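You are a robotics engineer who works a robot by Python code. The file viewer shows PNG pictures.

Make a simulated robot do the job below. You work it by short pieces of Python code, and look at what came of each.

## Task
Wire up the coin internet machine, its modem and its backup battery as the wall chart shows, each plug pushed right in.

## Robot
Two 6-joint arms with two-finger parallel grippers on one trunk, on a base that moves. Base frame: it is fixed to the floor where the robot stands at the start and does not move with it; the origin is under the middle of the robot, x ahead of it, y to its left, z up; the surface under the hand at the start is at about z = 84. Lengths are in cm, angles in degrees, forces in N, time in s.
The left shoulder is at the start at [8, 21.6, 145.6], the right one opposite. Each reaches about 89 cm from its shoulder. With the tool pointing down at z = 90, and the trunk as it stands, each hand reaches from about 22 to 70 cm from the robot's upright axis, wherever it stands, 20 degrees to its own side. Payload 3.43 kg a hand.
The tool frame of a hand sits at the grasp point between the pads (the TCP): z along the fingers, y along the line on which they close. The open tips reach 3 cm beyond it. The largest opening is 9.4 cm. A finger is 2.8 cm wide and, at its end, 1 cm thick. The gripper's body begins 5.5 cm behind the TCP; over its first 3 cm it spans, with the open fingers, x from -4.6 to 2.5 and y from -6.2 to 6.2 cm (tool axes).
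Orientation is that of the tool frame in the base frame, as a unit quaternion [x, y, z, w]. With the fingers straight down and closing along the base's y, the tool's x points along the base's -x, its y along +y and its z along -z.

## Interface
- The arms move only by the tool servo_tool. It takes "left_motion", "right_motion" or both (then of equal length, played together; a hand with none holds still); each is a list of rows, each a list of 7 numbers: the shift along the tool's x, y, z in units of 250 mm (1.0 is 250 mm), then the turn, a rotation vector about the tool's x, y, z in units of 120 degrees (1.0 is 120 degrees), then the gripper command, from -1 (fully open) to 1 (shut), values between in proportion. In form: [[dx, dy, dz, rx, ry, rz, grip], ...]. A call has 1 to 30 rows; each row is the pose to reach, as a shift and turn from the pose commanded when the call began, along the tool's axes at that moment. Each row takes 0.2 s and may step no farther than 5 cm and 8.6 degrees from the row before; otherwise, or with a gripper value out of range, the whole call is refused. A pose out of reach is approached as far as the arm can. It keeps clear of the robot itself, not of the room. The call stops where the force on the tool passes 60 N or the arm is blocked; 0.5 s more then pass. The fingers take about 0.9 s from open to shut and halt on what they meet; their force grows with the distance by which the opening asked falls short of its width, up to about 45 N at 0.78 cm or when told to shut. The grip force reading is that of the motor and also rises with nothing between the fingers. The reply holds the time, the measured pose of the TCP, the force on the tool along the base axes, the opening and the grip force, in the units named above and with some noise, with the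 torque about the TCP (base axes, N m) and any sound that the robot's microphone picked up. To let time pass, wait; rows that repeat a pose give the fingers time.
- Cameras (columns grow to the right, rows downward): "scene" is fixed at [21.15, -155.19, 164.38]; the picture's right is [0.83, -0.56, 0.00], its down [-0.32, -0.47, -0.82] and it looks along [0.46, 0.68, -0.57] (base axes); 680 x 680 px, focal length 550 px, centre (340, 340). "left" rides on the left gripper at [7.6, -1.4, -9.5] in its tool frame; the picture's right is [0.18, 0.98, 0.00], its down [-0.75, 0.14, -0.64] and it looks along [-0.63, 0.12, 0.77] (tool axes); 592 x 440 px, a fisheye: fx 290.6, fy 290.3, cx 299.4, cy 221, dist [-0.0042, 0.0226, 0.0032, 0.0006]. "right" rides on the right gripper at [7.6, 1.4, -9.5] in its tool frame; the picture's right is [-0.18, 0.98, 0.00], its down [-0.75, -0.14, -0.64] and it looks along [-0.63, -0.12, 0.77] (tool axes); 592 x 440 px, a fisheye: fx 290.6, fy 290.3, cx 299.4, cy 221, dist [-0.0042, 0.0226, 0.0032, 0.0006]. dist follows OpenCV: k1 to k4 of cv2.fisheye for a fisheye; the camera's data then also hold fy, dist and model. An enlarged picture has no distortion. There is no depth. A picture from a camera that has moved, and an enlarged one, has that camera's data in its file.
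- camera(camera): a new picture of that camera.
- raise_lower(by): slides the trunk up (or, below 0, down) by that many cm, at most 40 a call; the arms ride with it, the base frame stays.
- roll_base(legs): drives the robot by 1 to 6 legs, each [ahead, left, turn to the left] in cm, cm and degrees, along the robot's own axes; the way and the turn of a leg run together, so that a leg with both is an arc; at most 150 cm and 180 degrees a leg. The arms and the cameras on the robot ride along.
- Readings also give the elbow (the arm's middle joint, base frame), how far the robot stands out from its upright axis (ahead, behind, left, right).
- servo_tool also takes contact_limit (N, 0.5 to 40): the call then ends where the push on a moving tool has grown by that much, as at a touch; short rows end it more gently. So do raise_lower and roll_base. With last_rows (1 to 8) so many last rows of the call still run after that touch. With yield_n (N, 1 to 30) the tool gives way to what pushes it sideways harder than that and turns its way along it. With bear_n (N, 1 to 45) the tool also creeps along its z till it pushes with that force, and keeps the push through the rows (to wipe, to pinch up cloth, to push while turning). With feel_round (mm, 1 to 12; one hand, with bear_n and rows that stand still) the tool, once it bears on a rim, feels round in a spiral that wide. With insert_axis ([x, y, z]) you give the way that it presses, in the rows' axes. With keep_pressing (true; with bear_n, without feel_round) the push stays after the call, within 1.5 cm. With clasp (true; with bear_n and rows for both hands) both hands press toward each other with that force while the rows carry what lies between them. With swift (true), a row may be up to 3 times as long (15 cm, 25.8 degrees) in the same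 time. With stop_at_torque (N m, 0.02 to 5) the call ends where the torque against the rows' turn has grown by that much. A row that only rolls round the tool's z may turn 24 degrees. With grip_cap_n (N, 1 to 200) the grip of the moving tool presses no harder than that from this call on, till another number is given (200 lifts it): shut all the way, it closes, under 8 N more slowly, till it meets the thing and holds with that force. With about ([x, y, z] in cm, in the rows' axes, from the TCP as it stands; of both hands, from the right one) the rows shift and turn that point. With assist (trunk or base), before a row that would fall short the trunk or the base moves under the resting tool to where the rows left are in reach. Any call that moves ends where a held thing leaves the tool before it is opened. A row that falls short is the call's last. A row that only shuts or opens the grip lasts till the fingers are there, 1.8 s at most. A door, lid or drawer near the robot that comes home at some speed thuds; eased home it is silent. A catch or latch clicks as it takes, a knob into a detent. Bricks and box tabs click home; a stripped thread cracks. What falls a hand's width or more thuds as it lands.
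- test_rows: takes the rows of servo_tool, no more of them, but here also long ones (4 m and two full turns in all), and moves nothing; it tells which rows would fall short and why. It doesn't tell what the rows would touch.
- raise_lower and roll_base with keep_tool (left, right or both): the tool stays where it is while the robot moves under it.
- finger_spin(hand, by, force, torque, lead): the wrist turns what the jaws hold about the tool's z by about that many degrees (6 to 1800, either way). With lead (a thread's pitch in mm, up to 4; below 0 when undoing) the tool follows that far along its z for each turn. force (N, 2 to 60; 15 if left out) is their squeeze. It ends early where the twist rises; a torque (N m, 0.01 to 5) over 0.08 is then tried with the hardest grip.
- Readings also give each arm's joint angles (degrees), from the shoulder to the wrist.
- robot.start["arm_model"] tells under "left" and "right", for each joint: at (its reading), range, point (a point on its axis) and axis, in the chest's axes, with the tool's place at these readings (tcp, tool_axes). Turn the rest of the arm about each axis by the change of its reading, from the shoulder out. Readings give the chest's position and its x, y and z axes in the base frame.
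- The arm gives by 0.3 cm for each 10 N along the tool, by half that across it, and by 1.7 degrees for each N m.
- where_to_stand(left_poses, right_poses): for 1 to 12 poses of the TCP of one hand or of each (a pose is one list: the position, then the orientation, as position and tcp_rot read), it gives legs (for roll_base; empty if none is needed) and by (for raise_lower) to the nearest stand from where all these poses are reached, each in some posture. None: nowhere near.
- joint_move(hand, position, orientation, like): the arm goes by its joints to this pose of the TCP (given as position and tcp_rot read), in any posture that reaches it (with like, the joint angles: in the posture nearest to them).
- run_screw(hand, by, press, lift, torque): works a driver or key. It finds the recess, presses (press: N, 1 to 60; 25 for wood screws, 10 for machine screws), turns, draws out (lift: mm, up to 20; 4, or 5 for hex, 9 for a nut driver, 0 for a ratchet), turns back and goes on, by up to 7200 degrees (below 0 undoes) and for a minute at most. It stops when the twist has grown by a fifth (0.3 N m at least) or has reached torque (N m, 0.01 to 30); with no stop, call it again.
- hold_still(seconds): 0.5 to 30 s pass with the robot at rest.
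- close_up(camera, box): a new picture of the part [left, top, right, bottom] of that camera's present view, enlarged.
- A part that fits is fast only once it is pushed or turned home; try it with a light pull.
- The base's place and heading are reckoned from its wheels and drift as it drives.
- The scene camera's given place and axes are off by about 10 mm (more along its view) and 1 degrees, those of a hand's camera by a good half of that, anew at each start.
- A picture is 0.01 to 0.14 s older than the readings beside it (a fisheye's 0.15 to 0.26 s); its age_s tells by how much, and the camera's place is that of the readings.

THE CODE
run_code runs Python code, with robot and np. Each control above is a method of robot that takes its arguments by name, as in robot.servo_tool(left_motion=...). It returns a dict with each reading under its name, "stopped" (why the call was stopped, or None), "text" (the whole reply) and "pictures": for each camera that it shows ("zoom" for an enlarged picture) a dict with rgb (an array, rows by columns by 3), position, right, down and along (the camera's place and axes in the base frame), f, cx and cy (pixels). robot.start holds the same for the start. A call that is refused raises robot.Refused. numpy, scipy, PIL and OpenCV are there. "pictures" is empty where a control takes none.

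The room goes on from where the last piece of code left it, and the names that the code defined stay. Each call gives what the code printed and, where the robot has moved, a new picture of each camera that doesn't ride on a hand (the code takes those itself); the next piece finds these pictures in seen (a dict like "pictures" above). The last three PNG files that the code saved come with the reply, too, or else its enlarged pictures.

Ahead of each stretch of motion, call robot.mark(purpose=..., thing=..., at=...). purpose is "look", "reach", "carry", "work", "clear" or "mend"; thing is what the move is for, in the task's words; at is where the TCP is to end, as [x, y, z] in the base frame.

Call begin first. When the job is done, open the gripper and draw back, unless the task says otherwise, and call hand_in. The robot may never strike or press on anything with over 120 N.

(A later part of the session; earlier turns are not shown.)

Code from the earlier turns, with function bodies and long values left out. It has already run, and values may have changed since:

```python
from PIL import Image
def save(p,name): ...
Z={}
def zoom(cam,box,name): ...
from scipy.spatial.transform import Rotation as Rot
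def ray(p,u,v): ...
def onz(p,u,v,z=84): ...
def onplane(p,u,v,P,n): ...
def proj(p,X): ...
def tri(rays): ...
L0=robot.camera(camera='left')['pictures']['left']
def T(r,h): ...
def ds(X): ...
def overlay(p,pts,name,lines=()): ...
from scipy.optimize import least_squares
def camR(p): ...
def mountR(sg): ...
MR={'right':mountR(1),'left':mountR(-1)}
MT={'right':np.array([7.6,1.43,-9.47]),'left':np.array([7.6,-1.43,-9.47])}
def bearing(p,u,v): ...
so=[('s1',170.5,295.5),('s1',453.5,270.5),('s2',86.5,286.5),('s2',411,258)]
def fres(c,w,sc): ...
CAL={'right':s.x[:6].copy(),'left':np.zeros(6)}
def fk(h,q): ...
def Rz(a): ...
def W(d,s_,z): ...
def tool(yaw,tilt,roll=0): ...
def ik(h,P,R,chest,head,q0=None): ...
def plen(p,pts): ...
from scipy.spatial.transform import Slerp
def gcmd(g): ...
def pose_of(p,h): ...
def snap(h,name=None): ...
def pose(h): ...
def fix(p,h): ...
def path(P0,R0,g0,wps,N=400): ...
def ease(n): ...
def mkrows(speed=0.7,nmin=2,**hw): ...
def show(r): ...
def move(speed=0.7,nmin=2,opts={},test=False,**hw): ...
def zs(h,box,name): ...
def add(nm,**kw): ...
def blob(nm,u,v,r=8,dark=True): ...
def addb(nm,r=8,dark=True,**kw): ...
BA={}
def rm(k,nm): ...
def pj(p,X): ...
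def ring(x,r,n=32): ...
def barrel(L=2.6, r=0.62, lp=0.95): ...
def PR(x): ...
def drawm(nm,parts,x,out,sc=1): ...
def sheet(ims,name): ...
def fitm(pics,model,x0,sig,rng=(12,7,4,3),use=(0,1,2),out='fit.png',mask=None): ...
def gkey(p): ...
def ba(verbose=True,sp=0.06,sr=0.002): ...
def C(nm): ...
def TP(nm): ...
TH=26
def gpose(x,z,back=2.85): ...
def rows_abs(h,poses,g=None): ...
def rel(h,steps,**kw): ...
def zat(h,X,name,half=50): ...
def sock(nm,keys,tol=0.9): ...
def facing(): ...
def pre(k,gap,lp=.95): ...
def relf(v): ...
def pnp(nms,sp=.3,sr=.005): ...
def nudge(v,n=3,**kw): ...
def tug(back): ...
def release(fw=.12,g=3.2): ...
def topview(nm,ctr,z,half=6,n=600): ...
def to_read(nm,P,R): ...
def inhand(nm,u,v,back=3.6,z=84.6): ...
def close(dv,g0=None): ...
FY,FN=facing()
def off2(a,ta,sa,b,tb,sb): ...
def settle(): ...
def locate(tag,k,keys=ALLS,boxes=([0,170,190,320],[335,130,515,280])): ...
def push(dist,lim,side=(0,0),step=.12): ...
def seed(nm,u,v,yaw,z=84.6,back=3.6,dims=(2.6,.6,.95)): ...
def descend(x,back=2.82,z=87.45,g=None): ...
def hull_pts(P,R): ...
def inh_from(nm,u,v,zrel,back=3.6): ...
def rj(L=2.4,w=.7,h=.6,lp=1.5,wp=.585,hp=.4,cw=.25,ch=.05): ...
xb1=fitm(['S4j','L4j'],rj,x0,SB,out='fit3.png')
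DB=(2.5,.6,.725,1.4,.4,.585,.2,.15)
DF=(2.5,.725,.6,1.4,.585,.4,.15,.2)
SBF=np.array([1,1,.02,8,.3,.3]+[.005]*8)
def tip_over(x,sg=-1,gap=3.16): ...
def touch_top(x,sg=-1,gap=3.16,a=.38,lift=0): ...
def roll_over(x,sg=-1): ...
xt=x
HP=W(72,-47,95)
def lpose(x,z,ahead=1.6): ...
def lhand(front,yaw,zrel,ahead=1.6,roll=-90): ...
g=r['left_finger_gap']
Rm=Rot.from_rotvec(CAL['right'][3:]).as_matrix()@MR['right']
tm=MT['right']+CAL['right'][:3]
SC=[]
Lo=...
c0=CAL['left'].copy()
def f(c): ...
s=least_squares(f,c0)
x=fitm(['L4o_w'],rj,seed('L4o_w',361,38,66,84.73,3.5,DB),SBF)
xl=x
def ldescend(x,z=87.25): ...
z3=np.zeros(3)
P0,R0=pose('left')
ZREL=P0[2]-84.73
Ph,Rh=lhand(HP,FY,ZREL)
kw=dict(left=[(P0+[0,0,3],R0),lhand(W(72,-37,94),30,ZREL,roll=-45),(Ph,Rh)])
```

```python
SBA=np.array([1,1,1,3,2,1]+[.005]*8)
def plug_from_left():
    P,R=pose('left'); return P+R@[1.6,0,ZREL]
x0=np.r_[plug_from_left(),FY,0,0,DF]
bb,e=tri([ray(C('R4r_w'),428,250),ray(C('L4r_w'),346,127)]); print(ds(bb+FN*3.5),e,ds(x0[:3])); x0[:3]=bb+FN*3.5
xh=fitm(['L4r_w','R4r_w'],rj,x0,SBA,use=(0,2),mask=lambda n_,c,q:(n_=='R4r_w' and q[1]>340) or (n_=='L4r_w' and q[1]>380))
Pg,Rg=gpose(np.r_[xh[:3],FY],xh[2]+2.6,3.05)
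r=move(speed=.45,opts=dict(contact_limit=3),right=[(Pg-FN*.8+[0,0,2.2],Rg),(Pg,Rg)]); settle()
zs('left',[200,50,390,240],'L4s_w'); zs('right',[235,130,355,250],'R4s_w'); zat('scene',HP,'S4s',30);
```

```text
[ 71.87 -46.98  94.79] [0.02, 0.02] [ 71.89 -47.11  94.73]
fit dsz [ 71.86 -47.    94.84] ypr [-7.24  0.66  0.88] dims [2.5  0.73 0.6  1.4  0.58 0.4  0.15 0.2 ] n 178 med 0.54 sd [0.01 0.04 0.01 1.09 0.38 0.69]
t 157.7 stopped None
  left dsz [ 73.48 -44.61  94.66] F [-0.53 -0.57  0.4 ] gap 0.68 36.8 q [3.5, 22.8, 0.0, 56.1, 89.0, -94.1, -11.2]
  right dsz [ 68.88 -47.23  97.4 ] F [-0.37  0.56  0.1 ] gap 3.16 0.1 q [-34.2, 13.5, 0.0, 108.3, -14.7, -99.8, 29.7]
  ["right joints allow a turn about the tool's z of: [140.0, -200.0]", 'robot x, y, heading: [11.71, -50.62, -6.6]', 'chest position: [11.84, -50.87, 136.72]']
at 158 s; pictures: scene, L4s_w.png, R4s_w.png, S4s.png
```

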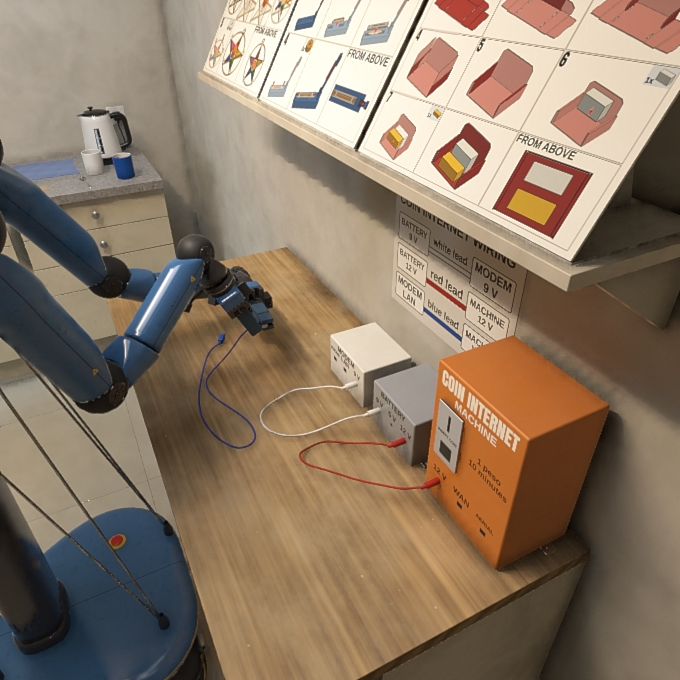

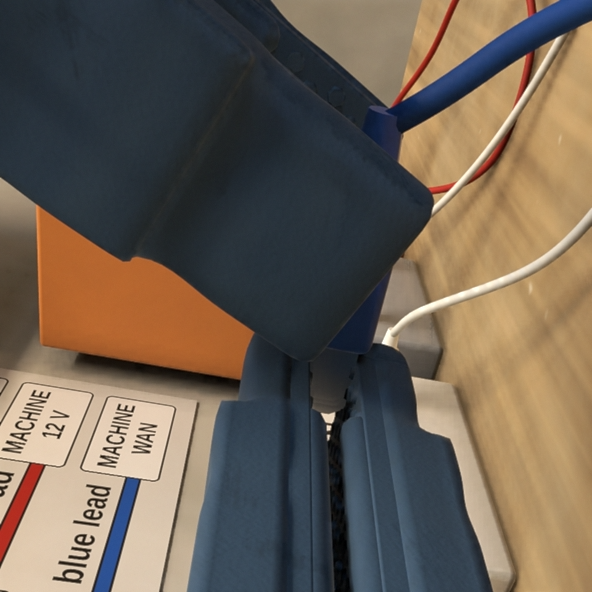

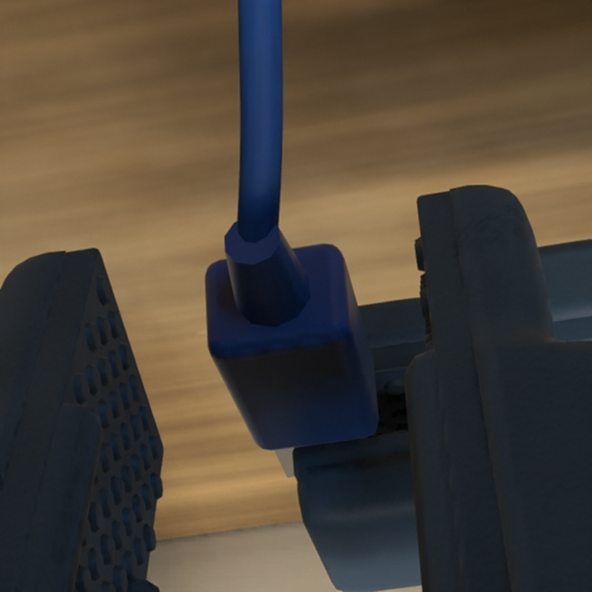

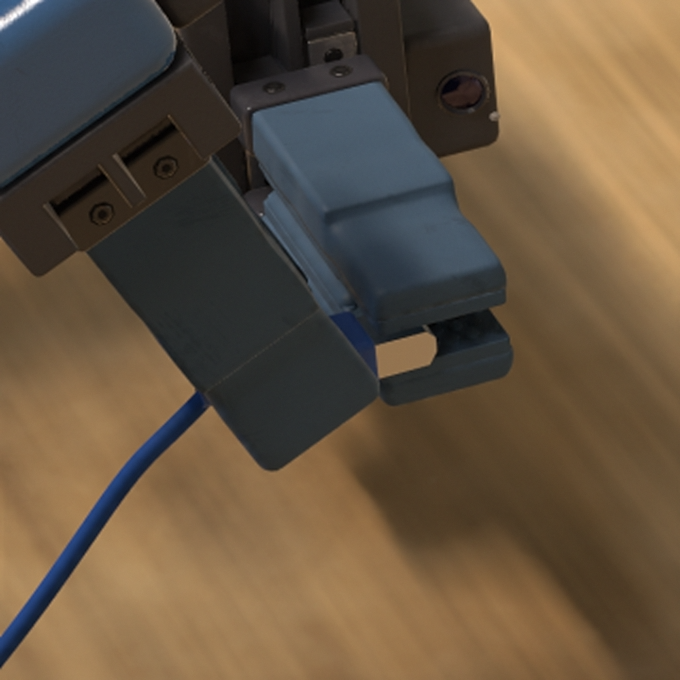

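```python
b=onz(C('R4s_w'),251,243,xh[2]); x0=np.r_[b+FN*3.5,FY,0,0,DF]
x=fitm(['R4s_w'],rj,x0,np.array([1,1,.1,1,1,1]+[.005]*8),use=(0,2))
P,R=TP('R4s_w'); ih=tool(0,TH)@R.T@(x[:3]-P); print('front in hand',ih)
assert 2.7<ih[0]<3.4 and abs(ih[1])<.4
dv=Rz(FY)@np.array([ih[0]-2.92,ih[1]-.06,0])
r=rel('right',[(dv*.6,gcmd(2.7)),(dv,gcmd(2.1)),(dv,gcmd(1.6)),(dv,1.0),(dv,1.0)])
r=rel('left',[(z3,gcmd(2.6))])
zs('left',[200,50,390,240],'L4t_w'); zs('right',[235,130,355,250],'R4t_w');
```

```text
fit dsz [ 71.73 -46.84  94.81] ypr [-6.68 -0.43  0.2 ] dims [2.5  0.73 0.6  1.4  0.58 0.4  0.15 0.2 ] n 117 med 0.4 sd [0.09 0.02 0.05 0.3  0.73 0.7 ]
front in hand [ 2.93  0.16 -2.63]
t 160.0 stopped None
  left dsz [ 73.49 -44.59  94.64] F [-0.27  0.57  0.3 ] gap 0.68 37.2 q [3.6, 22.8, 0.0, 56.0, 89.0, -94.1, -11.2]
  right dsz [ 68.8  -47.03  97.56] F [-0.77 -0.3   0.8 ] gap 1.36 45.8 q [-34.3, 13.6, 0.0, 108.2, -14.7, -99.8, 29.8]
  ["right joints allow a turn about the tool's z of: [140.0, -200.0]", 'robot x, y, heading: [11.71, -50.62, -6.6]', 'chest position: [11.84, -50.85, 136.72]']
t 160.8 stopped None
  left dsz [ 73.51 -44.57  94.89] F [ 0.41 -0.05 -0.5 ] gap 2.58 0.1 q [3.6, 22.8, 0.0, 56.2, 89.0, -94.1, -11.1]
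  right dsz [ 68.8  -47.03  97.51] F [ 0.29  0.14 -0.4 ] gap 1.36 45.0 q [-34.3, 13.6, 0.0, 108.1, -14.7, -99.8, 29.8]
  ["left joints allow a turn about the tool's z of: [160.0, -180.0]", 'robot x, y, heading: [11.71, -50.62, -6.6]', 'chest position: [11.84, -50.85, 136.72]']
at 161 s; pictures: scene, fit.png, L4t_w.png, R4t_w.png
```

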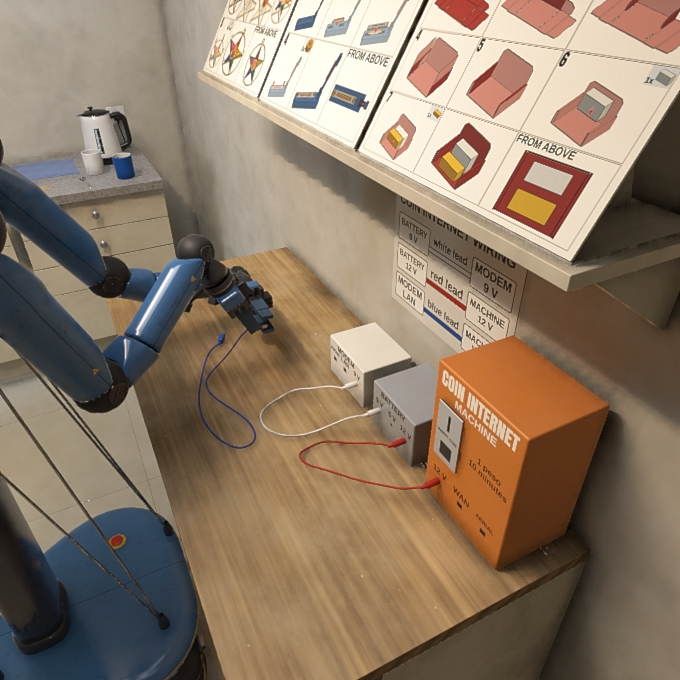

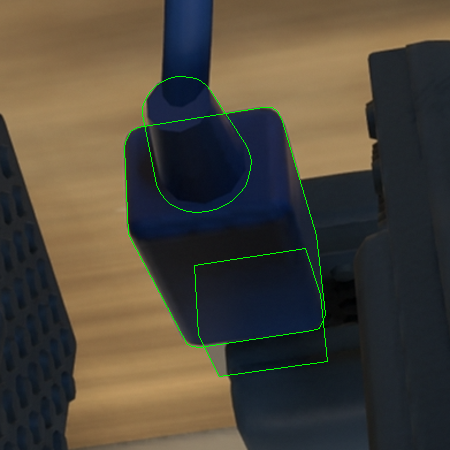

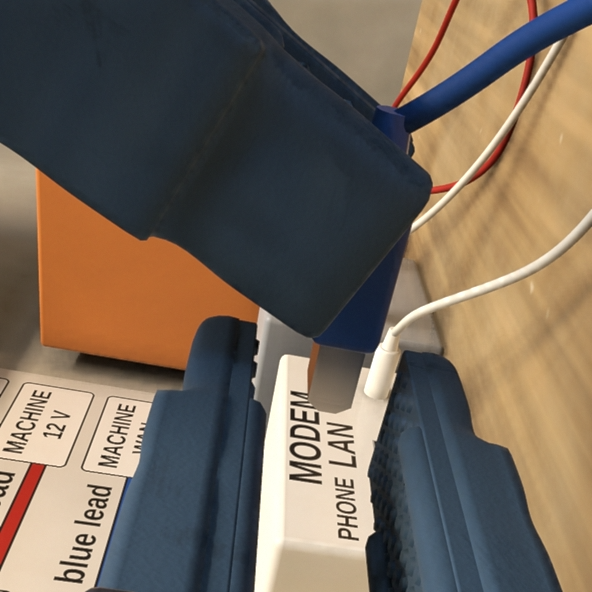

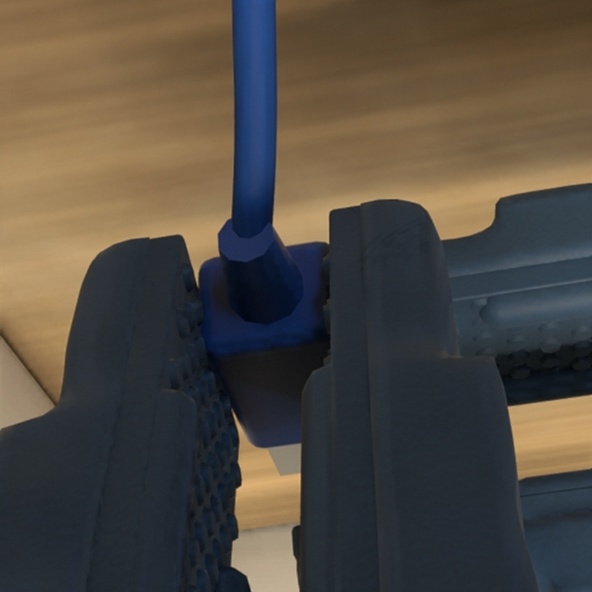

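```python
INH=inh_from('R4t_w',246,240,-2.65,3.5); print(INH); INH[1]=0
robot.mark(purpose='carry',thing='blue lead plug to modem LAN',at=list(pre('lan',0,0)[0]))
Pp,Rp=pre('lan',.6,1.4); Pp=Pp+W(-.1,.15,-.03); Rp=Rz(.15)@Rp; P0,R0=pose('right')
r=move(speed=.5,right=[(P0+W(-.2,-3,0),R0),(W(74,-59,95),Rp),(Pp-FN*1.2+[0,0,.3],Rp),(Pp,Rp)]); settle()
o=locate('R4u','lan',['m12','wan','aer','b5','ph'],([0,170,170,320],[335,150,485,280]))
zs('right',[235,130,355,250],'R4u_w'); zat('scene',BA['X']['lan'],'S4u',24); zat('left',BA['X']['lan'],'L4u',30);
```

```text
[ 2.92  0.07 -2.65]
t 163.9 stopped None
  left dsz [ 73.49 -44.59  94.88] F [ 0.9 -0.8  0.2] gap 2.58 0.0 q [3.6, 22.8, 0.0, 56.1, 89.0, -94.1, -11.1]
  right dsz [ 80.28 -64.1   91.66] F [ 0.37  1.05 -0.7 ] gap 1.36 45.3 q [-7.5, 17.4, 0.0, 91.9, -3.5, -83.4, 7.4]
  ["right joints allow a turn about the tool's z of: [160.0, -180.0]", 'robot x, y, heading: [11.71, -50.62, -6.6]', 'chest position: [11.83, -50.86, 136.72]']
  R4u_0 m12 off cm 0.59 [ 31.3 322.2]
  R4u_0 b5 off cm 0.18 [338.1 290.8]
  R4u_1 ph off cm 0.22 [140.5 276.4]
pose corr [ 0.52  0.01 -0.09] [-0.75  0.08 -0.69] res 7.5 ['m12', 'b5', 'ph']
front rel socket [-1.4   0.17  0.18] rot [-0.81 -0.22 -0.22]
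at 164 s; pictures: scene, R4u_w.png, S4u.png, L4u.png
```

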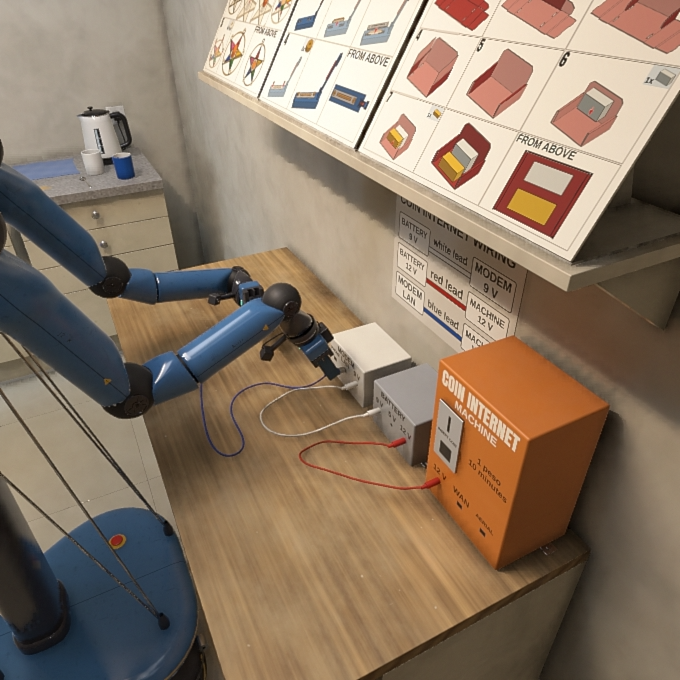

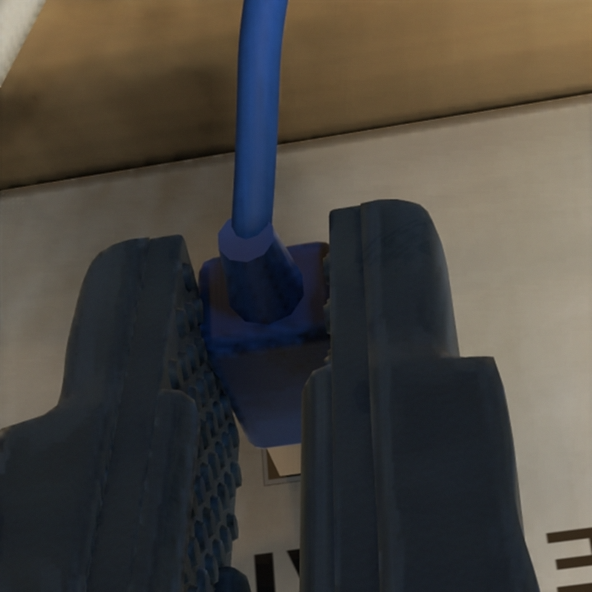

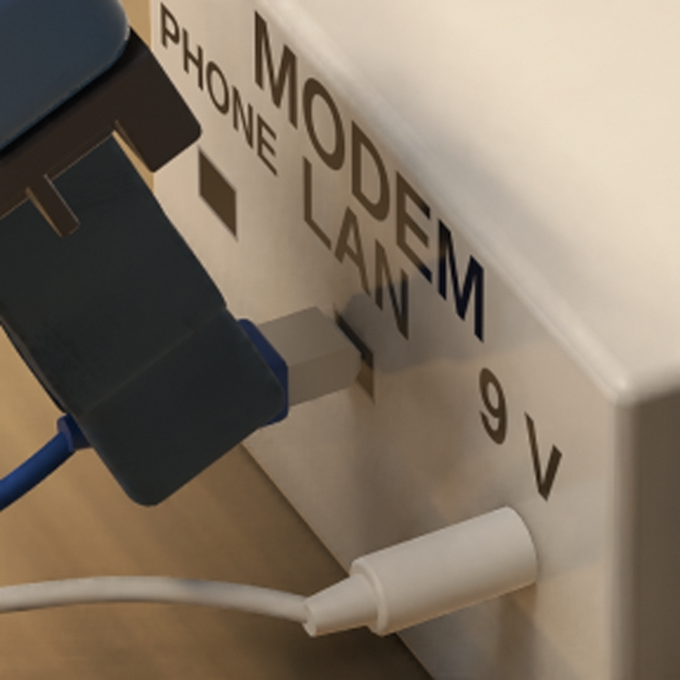

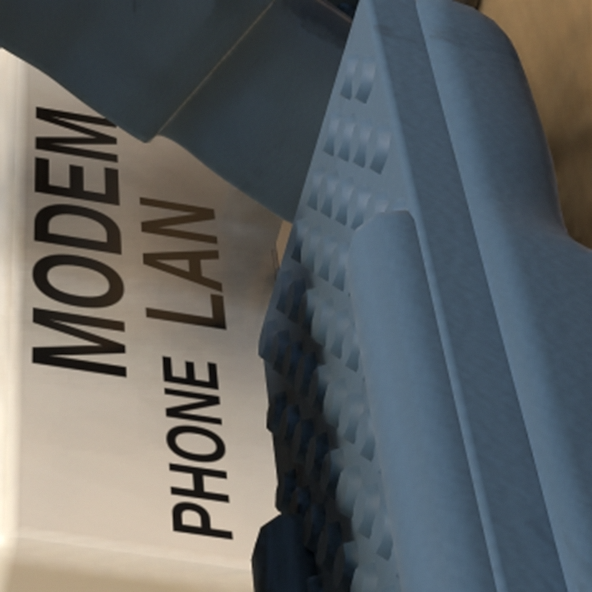

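```python
rm('m12','R4u_0')
def corners(k,w=.705,h=.515):
    for nm_,a,b in (('tr',-1,1),('tl',1,1),('br',-1,-1),('bl',1,-1)): BA['X'][k+nm_]=BA['X'][k]+Rz(FY)@[0,a*w,b*h]
corners('lan'); corners('wan')
add('R4u_w',lantr=(263.5,485.5))
pnp(['R4u_0','R4u_1','R4u_w'],sp=.2,sr=.003); P,R=TP('R4u_w'); fr=P+R@tool(0,TH).T@INH; o=relf(fr-BA['X']['lan']); print(o,relf(np.degrees(Rot.from_matrix(R@tool(FY,TH).T).as_rotvec())))
zs('right',[265,190,325,250],'R4u_z')
xx=np.r_[fr,FY,0,0,DF]
sheet([drawm('S4u',rj(*DF)[:2],xx,None),drawm('R4u_w',rj(*DF),xx,None),drawm('S4u',rj(*DF)[1:2],xx,None)],'o.png')
overlay(C('R4u_z'),[BA['X']['lan'+k] for k in ('tr','tl','br','bl')]+[fr+Rz(FY)@[1.1,-.585,.4]],'o2.png')
print(proj(C('S4u'),BA['X']['lantr']),proj(C('S4u'),BA['X']['lanbr']))
```

```text
pose corr [ 0.29 -0.12 -0.02] [ 0.07 -0.02 -0.1 ] res 0.6 ['b5', 'ph', 'lantr']
[-1.63  0.1   0.26] [ 0.03 -0.22  0.37]
[373.77 351.13] [374.04 402.94]
at 164 s; pictures: R4u_z.png, o.png, o2.png
```

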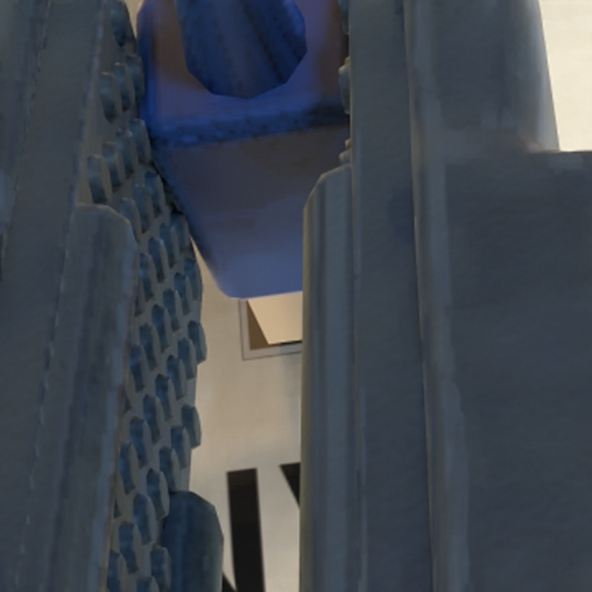

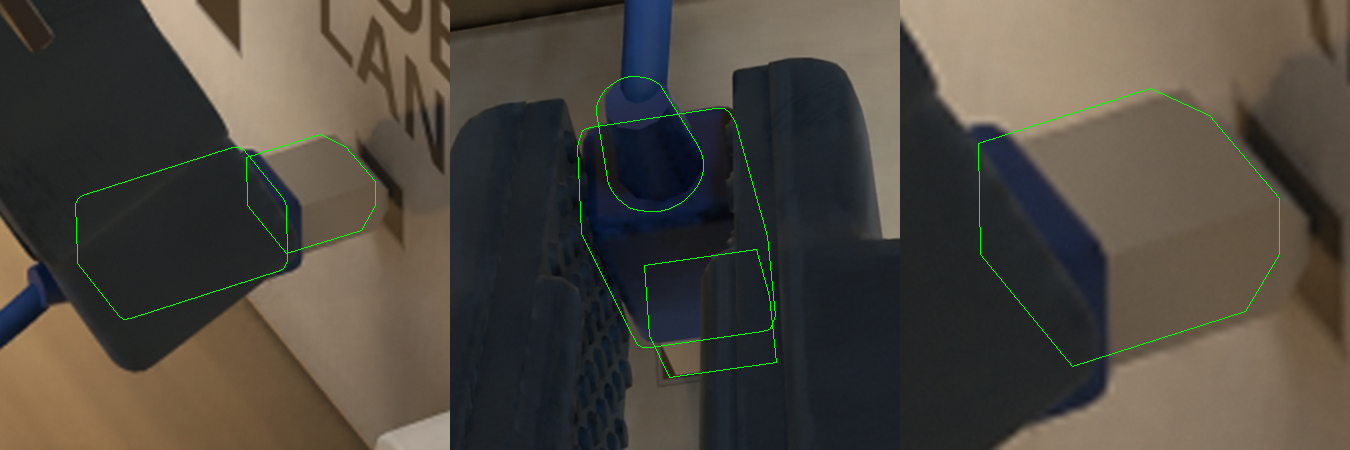

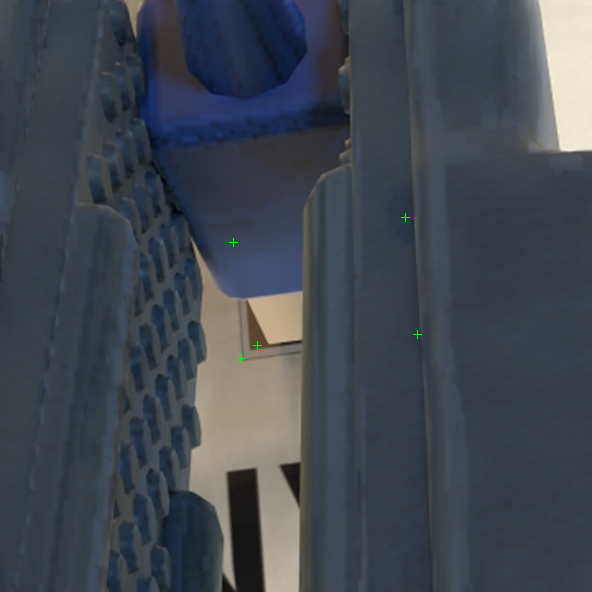

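```python
im=Image.fromarray(Z['S4u']['rgb']).crop([230,280,390,440]).resize((800,800),Image.BICUBIC)
from PIL import ImageOps
ImageOps.autocontrast(im).save('o.png')
X,e=tri([ray(C('R4u_z'),268,344),ray(C('S4u'),349,352)]); print(relf(X-BA['X']['lan'])-[1.1,-.585,.4],e)
X,e=tri([ray(C('R4u_w'),246,240),ray(C('S4u'),67,434)]); print(relf(X-BA['X']['lan'])-[-3.5,0,0],e)
```

```text
[-1.4   0.12  0.11] [0.05, 0.05]
[-1.44  0.12  0.11] [0.01, 0.01]
at 164 s; pictures: o.png
```

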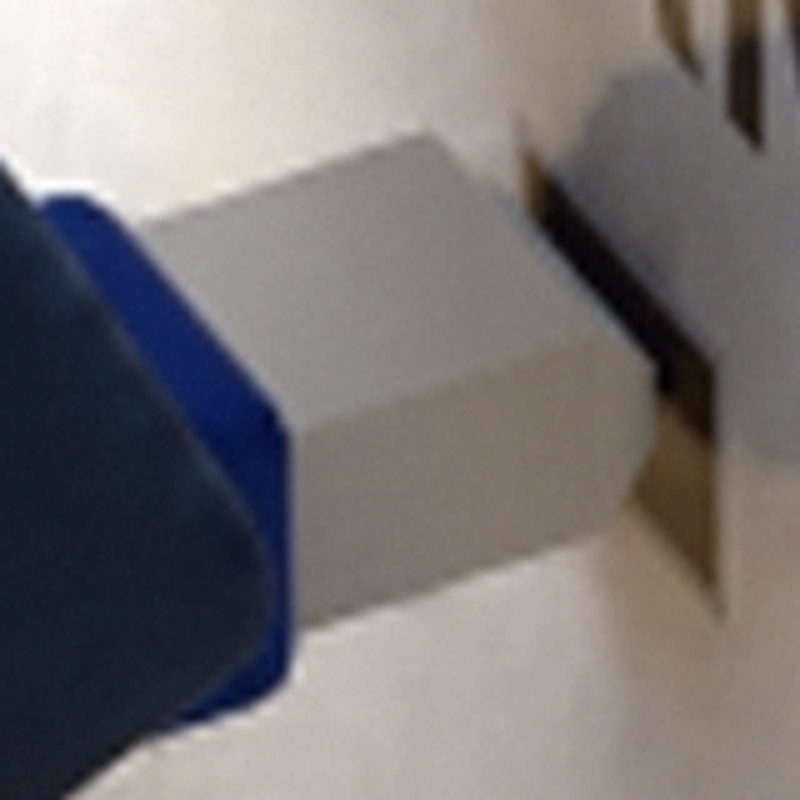

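```python
def push2(dist,lim,side,step=.12):
    n=int(np.ceil(dist/step)); P0,_=pose('right')
    r=rel('right',[(Rz(FY)@np.array([dist*i/n,side[0],side[1]]),1.0) for i in range(0,n+1)],contact_limit=lim)
    print('went',relf(pose('right')[0]-P0),'torque',r['right_wrist_torque']); return r
robot.mark(purpose='work',thing='blue plug into modem LAN',at=list(pre('lan',0,0)[0]))
r=push2(2.1,18,(-.11,-.12))
zs('right',[235,130,355,250],'R4v_w'); zat('scene',BA['X']['lan'],'S4v',24);
```

```text
t 168.5 stopped None
  left dsz [ 73.15 -44.52  95.  ] F [ 1.13 -0.16  0.3 ] gap 2.58 0.0 q [3.6, 22.8, 0.0, 56.1, 89.0, -94.1, -11.1]
  right dsz [ 81.87 -64.2   91.77] F [-13.68  -0.17   2.6 ] gap 1.36 44.8 q [-7.0, 20.5, 0.0, 87.2, -3.1, -82.6, 7.0]
  ["right joints allow a turn about the tool's z of: [160.0, -180.0]", 'robot x, y, heading: [11.69, -50.61, -6.6]', 'chest position: [11.51, -50.91, 136.56]', 'heard: snap']
went [ 1.64  0.06 -0.12] torque [0.07, 0.28, -0.03]
at 168 s; pictures: scene, R4v_w.png, S4v.png
```

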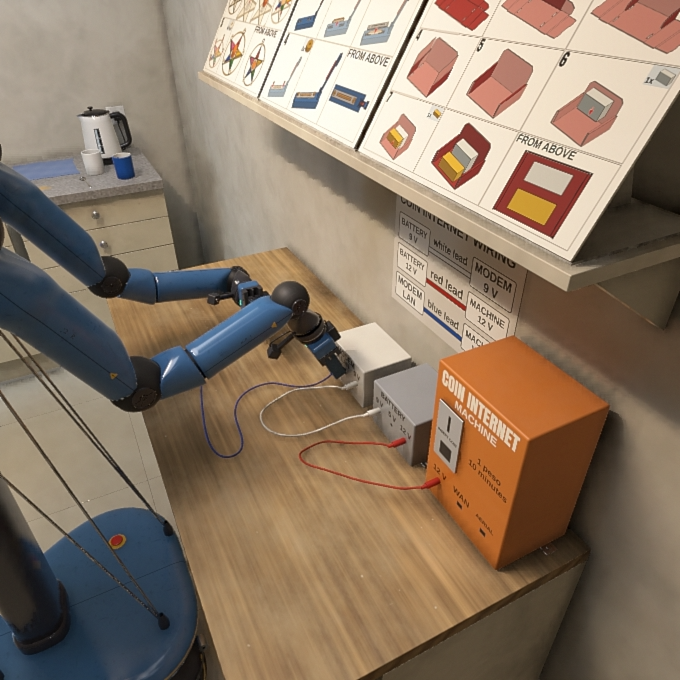

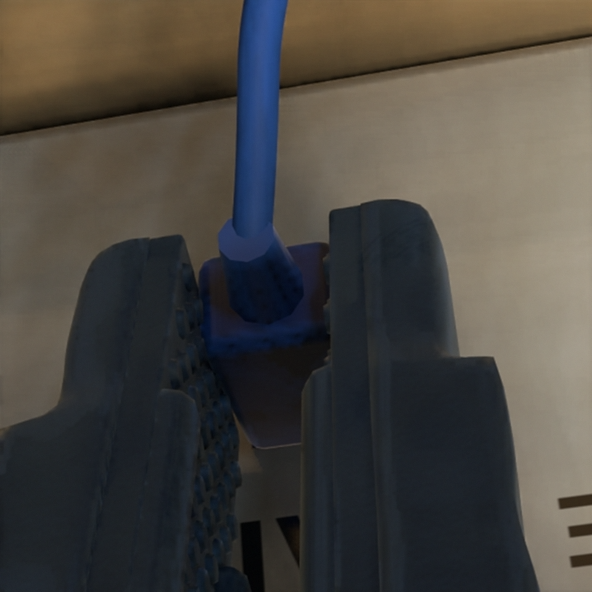

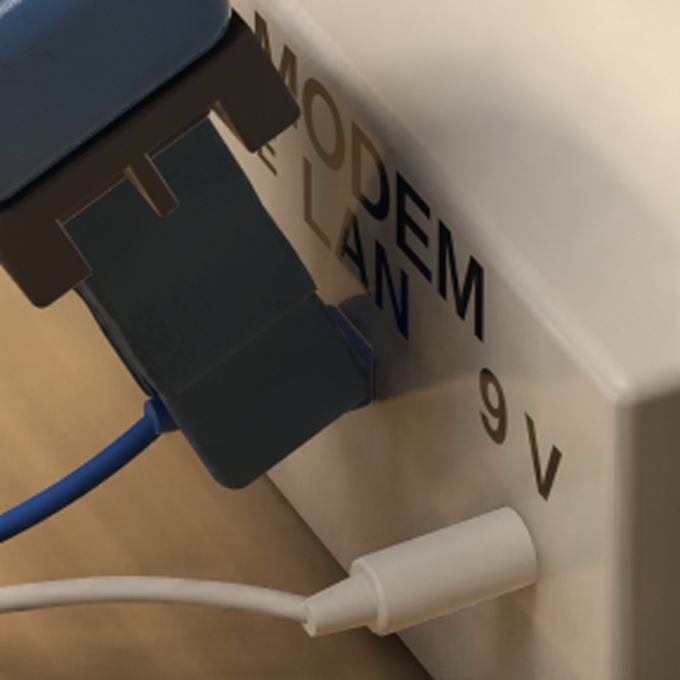

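```python
r=tug(.8); assert ds(np.array(r['right_ft_force']))[0]>1.0
robot.mark(purpose='clear',thing='blue plug in modem LAN',at=list(W(80,-64,96)))
r=release(.15)
P0,R0=pose('right'); WAIT=(W(65.5,-53,102.5),tool(FY,TH)); Pl,Rl=lpose(xb1,91.0)
kw=dict(right=[(P0+W(-1.2,0,4),R0),(W(73,-61,101),R0),WAIT],left=[(*lhand(W(69,-37,94),22,ZREL,roll=-42),gcmd(2.6)),(Pl,Rl)])
move(test=True,**kw)
robot.mark(purpose='reach',thing='blue lead second plug',at=list(lpose(xb1,87.2)[0]))
r=move(speed=.65,**kw); settle()
zs('left',[200,30,400,230],'L4w_w'); zat('scene',BA['X']['lan'],'S4w',30); snap('right','R4w')
print(proj(C('L4w_w'),xb1[:3]-PR(xb1)@[3.5,0,0]))
```

```text
t 169.7 stopped None
  left dsz [ 73.46 -44.41  94.86] F [-0.29 -0.14 -1.4 ] gap 2.58 0.0 q [3.6, 22.8, 0.0, 56.1, 89.0, -94.1, -11.1]
  right dsz [ 81.68 -64.22  91.62] F [ 2.18 -0.54  1.3 ] gap 1.36 44.9 q [-7.1, 19.5, 0.0, 88.6, -3.4, -82.0, 7.2]
  ["right joints allow a turn about the tool's z of: [160.0, -180.0]", 'robot x, y, heading: [11.72, -50.62, -6.6]', 'chest position: [11.85, -50.94, 136.57]']
went [-0.13 -0.02 -0.1 ]
t 170.4 stopped None
  left dsz [ 73.42 -44.39  94.87] F [0.26 0.33 0.4 ] gap 2.58 0.0 q [3.6, 22.8, 0.0, 56.1, 89.0, -94.1, -11.1]
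  right dsz [ 81.7  -64.34  91.58] F [-0.57  0.53  0.9 ] gap 3.16 0.0 q [-7.1, 19.5, 0.0, 88.4, -3.4, -81.9, 7.2]
  ["right joints allow a turn about the tool's z of: [160.0, -180.0]", 'robot x, y, heading: [11.7, -50.61, -6.6]', 'chest position: [11.8, -50.92, 136.56]']
every row is in reach
t 175.1 stopped None
  left dsz [ 67.41 -31.06  91.04] F [ 0.91  0.82 -0.2 ] gap 2.58 0.0 q [-5.6, 12.2, 0.0, 101.8, 0.0, -113.9, 61.7]
  right dsz [ 65.55 -53.13 102.54] F [-0.07 -0.21  0.5 ] gap 3.16 0.1 q [-29.3, 9.5, 0.0, 124.5, -13.6, -110.5, 22.6]
  ["left joints allow a turn about the tool's z of: [230.0, -110.0]", "right joints allow a turn about the tool's z of: [150.0, -190.0]", 'robot x, y, heading: [11.71, -50.62, -6.6]', 'chest position: [11.8, -50.92, 136.57]']
[356.29 149.61]
at 176 s; pictures: scene, L4w_w.png, S4w.png, R4w.png
```

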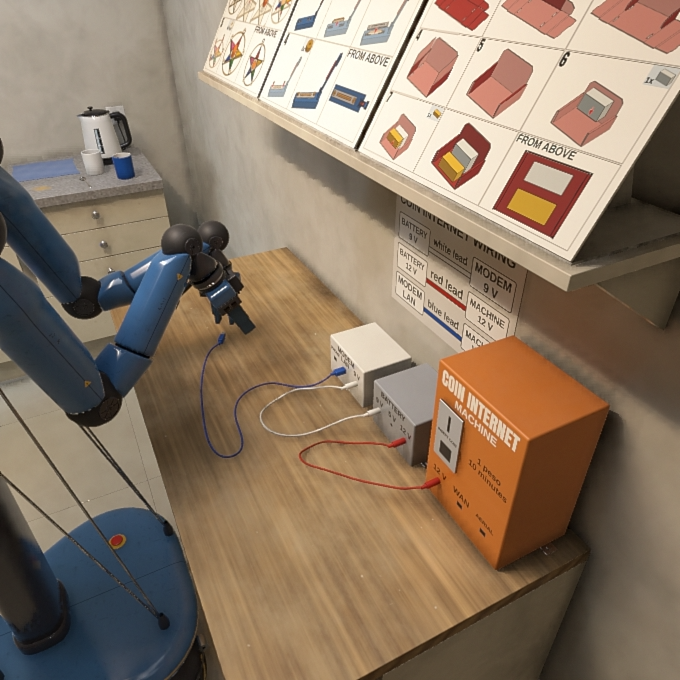

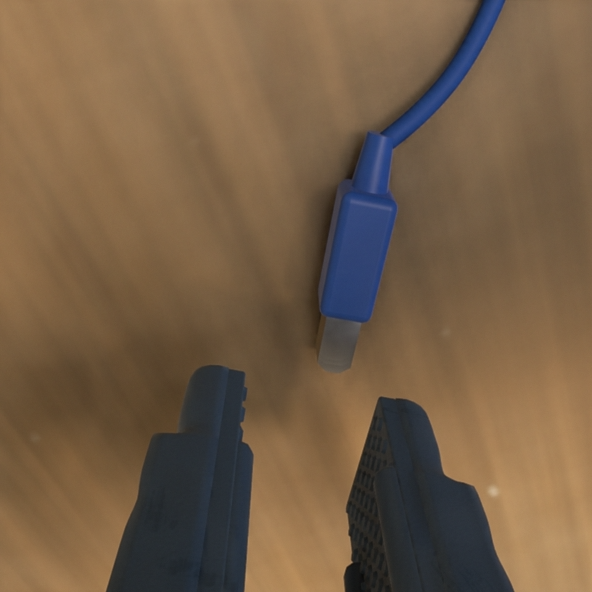

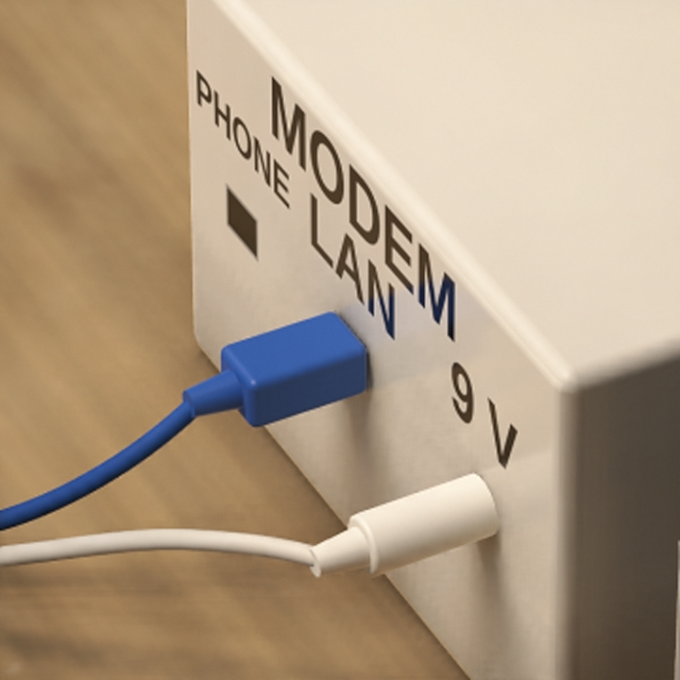

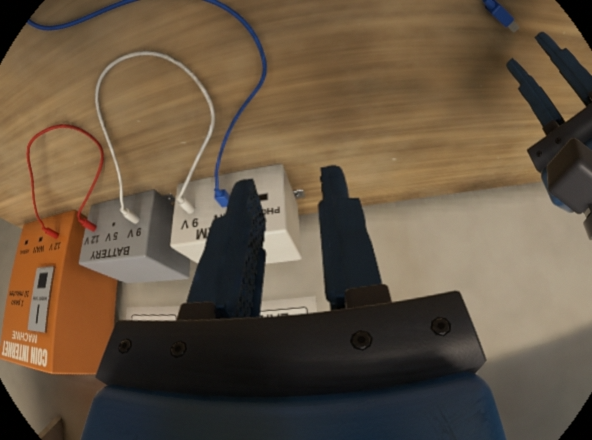

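```python
xl=fitm(['L4w_w'],rj,seed('L4w_w',380,138,50,84.73,3.5,DB),SBF); assert np.linalg.norm(xl[:3]-xb1[:3])<1.2 and abs(xl[3]-50)<6
r=ldescend(xl,87.18)
zs('left',[230,50,390,210],'L4x_w'); print(ds(pose('left')[0]))
```

```text
fit dsz [ 65.84 -32.27  84.73] ypr [50.81 -0.    0.05] dims [2.5  0.6  0.72 1.4  0.4  0.58 0.2  0.15] n 131 med 0.45 sd [0.01 0.02 0.02 0.38 0.3  0.29]
t 177.8 stopped None
  left dsz [ 66.77 -30.75  87.07] F [-0.04 -0.51  0.9 ] gap 2.58 0.1 q [-5.3, 9.7, 0.0, 98.1, 0.1, -107.7, 62.9]
  right dsz [ 65.58 -53.13 102.51] F [0.18 1.03 0.1 ] gap 3.16 0.0 q [-29.3, 9.5, 0.0, 124.5, -13.6, -110.4, 22.6]
  ["left joints allow a turn about the tool's z of: [230.0, -110.0]", 'robot x, y, heading: [11.71, -50.62, -6.6]', 'chest position: [11.8, -50.93, 136.57]']
[ 66.72 -30.7   87.25]
at 178 s; pictures: scene, fit.png, L4x_w.png
```

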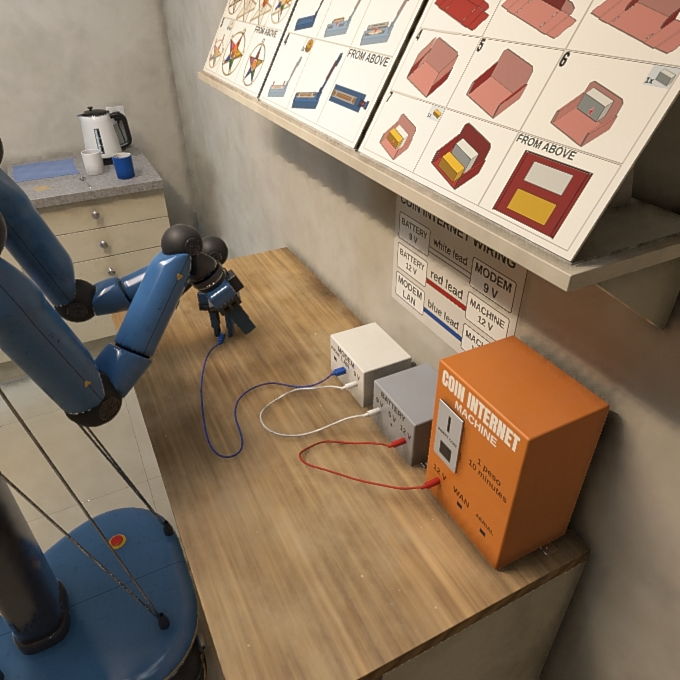

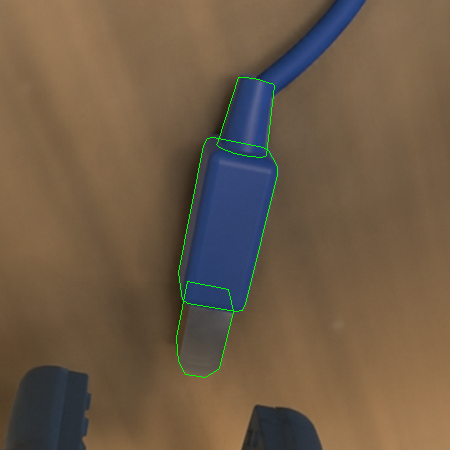

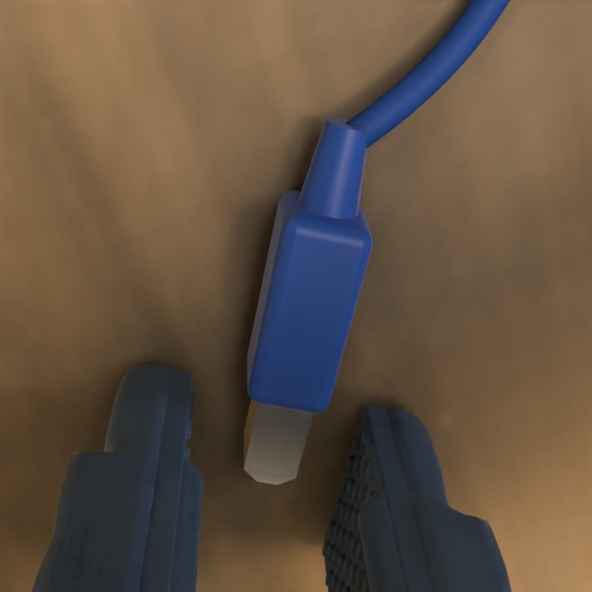

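```python
r=rel('left',[(z3,gcmd(1.9)),(z3,gcmd(1.3)),(z3,gcmd(.9)),(z3,1.0)],grip_cap_n=25); assert .55<r['left_finger_gap']<.85
P0,R0=pose('left'); ZREL=2.48; HP=W(72,-51.5,95); Ph,Rh=lhand(HP,FY,ZREL)
kw=dict(left=[(P0+[0,0,3],R0),lhand(W(70,-41,94),22,ZREL,roll=-45),(Ph,Rh)]); move(test=True,**kw)
robot.mark(purpose='carry',thing='blue lead second plug, rolled flat, to the right hand',at=list(Ph))
r=move(speed=.65,**kw); settle()
zs('left',[230,50,390,210],'L4y_w'); zs('right',[190,70,370,250],'R4y_w')
print(proj(C('R4y_w'),plug_from_left()-FN*3.5))
```

```text
t 179.4 stopped None
  left dsz [ 66.73 -30.78  87.1 ] F [0.19 0.12 0.7 ] gap 0.68 38.7 q [-5.4, 9.8, 0.0, 97.9, 0.1, -107.7, 63.0]
  right dsz [ 65.57 -53.13 102.51] F [-0.88  0.6   0.7 ] gap 3.16 0.0 q [-29.3, 9.5, 0.0, 124.5, -13.6, -110.4, 22.6]
  ["left joints allow a turn about the tool's z of: [230.0, -110.0]", 'robot x, y, heading: [11.71, -50.62, -6.6]', 'chest position: [11.89, -50.91, 136.52]']
every row is in reach
t 184.1 stopped None
  left dsz [ 73.52 -49.24  95.08] F [-1.27 -0.36 -0.2 ] gap 0.68 38.6 q [-2.1, 22.6, 0.0, 56.6, 90.4, -88.6, -10.8]
  right dsz [ 65.61 -53.14 102.5 ] F [-0.62  0.13  0.7 ] gap 3.16 0.1 q [-29.3, 9.5, 0.0, 124.5, -13.6, -110.4, 22.6]
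  ["left joints allow a turn about the tool's z of: [160.0, -180.0]", 'robot x, y, heading: [11.71, -50.62, -6.6]', 'chest position: [11.93, -50.92, 136.52]']
[417.44 257.05]
at 185 s; pictures: scene, L4y_w.png, R4y_w.png
```

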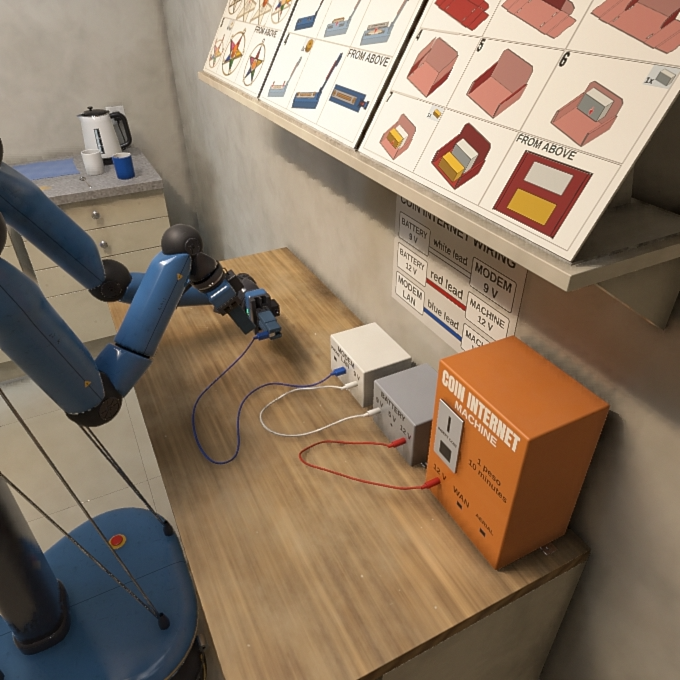

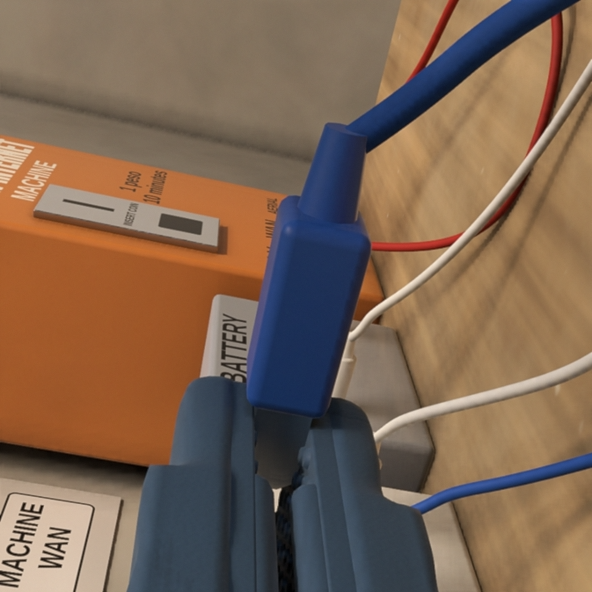

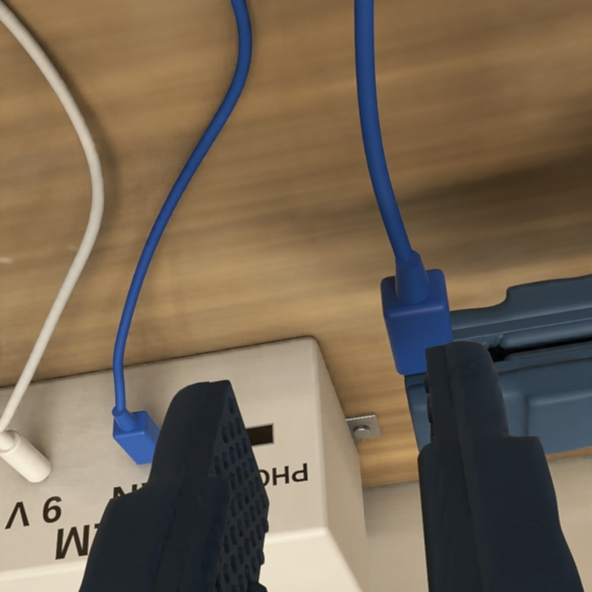

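```python
bb,e=tri([ray(C('R4y_w'),409,260),ray(C('L4y_w'),347,132)]); print(ds(bb+FN*3.5),e); x0=np.r_[bb+FN*3.5,FY,0,0,DF]
xh=fitm(['L4y_w','R4y_w'],rj,x0,SBA,use=(0,2),mask=lambda n_,c,q:(n_=='R4y_w' and q[1]>340) or (n_=='L4y_w' and q[1]>380))
Pg,Rg=gpose(np.r_[xh[:3],FY],xh[2]+2.6,3.02)
r=move(speed=.45,opts=dict(contact_limit=3),right=[(Pg-FN*.8+[0,0,2.2],Rg),(Pg,Rg)]); settle()
zs('left',[200,50,390,240],'L4z_w'); zs('right',[235,130,355,250],'R4z_w');
```

```text
[ 71.88 -51.64  94.99] [0.01, 0.01]
fit dsz [ 71.92 -51.68  95.04] ypr [-7.43  0.63  0.04] dims [2.5  0.73 0.6  1.4  0.58 0.4  0.15 0.2 ] n 176 med 0.49 sd [0.02 0.05 0.01 1.22 0.37 0.65]
t 187.5 stopped None
  left dsz [ 73.52 -49.2   95.1 ] F [-0.1   0.79 -0.2 ] gap 0.68 38.3 q [-2.1, 22.5, 0.0, 56.9, 90.3, -88.5, -10.6]
  right dsz [ 68.7  -51.55  97.59] F [-0.71  0.01  0.2 ] gap 3.16 0.0 q [-28.8, 10.3, 0.0, 113.3, -12.7, -100.2, 24.7]
  ["right joints allow a turn about the tool's z of: [140.0, -190.0]", 'robot x, y, heading: [11.71, -50.62, -6.6]', 'chest position: [11.91, -50.91, 136.52]']
at 188 s; pictures: scene, fit.png, L4z_w.png, R4z_w.png
```

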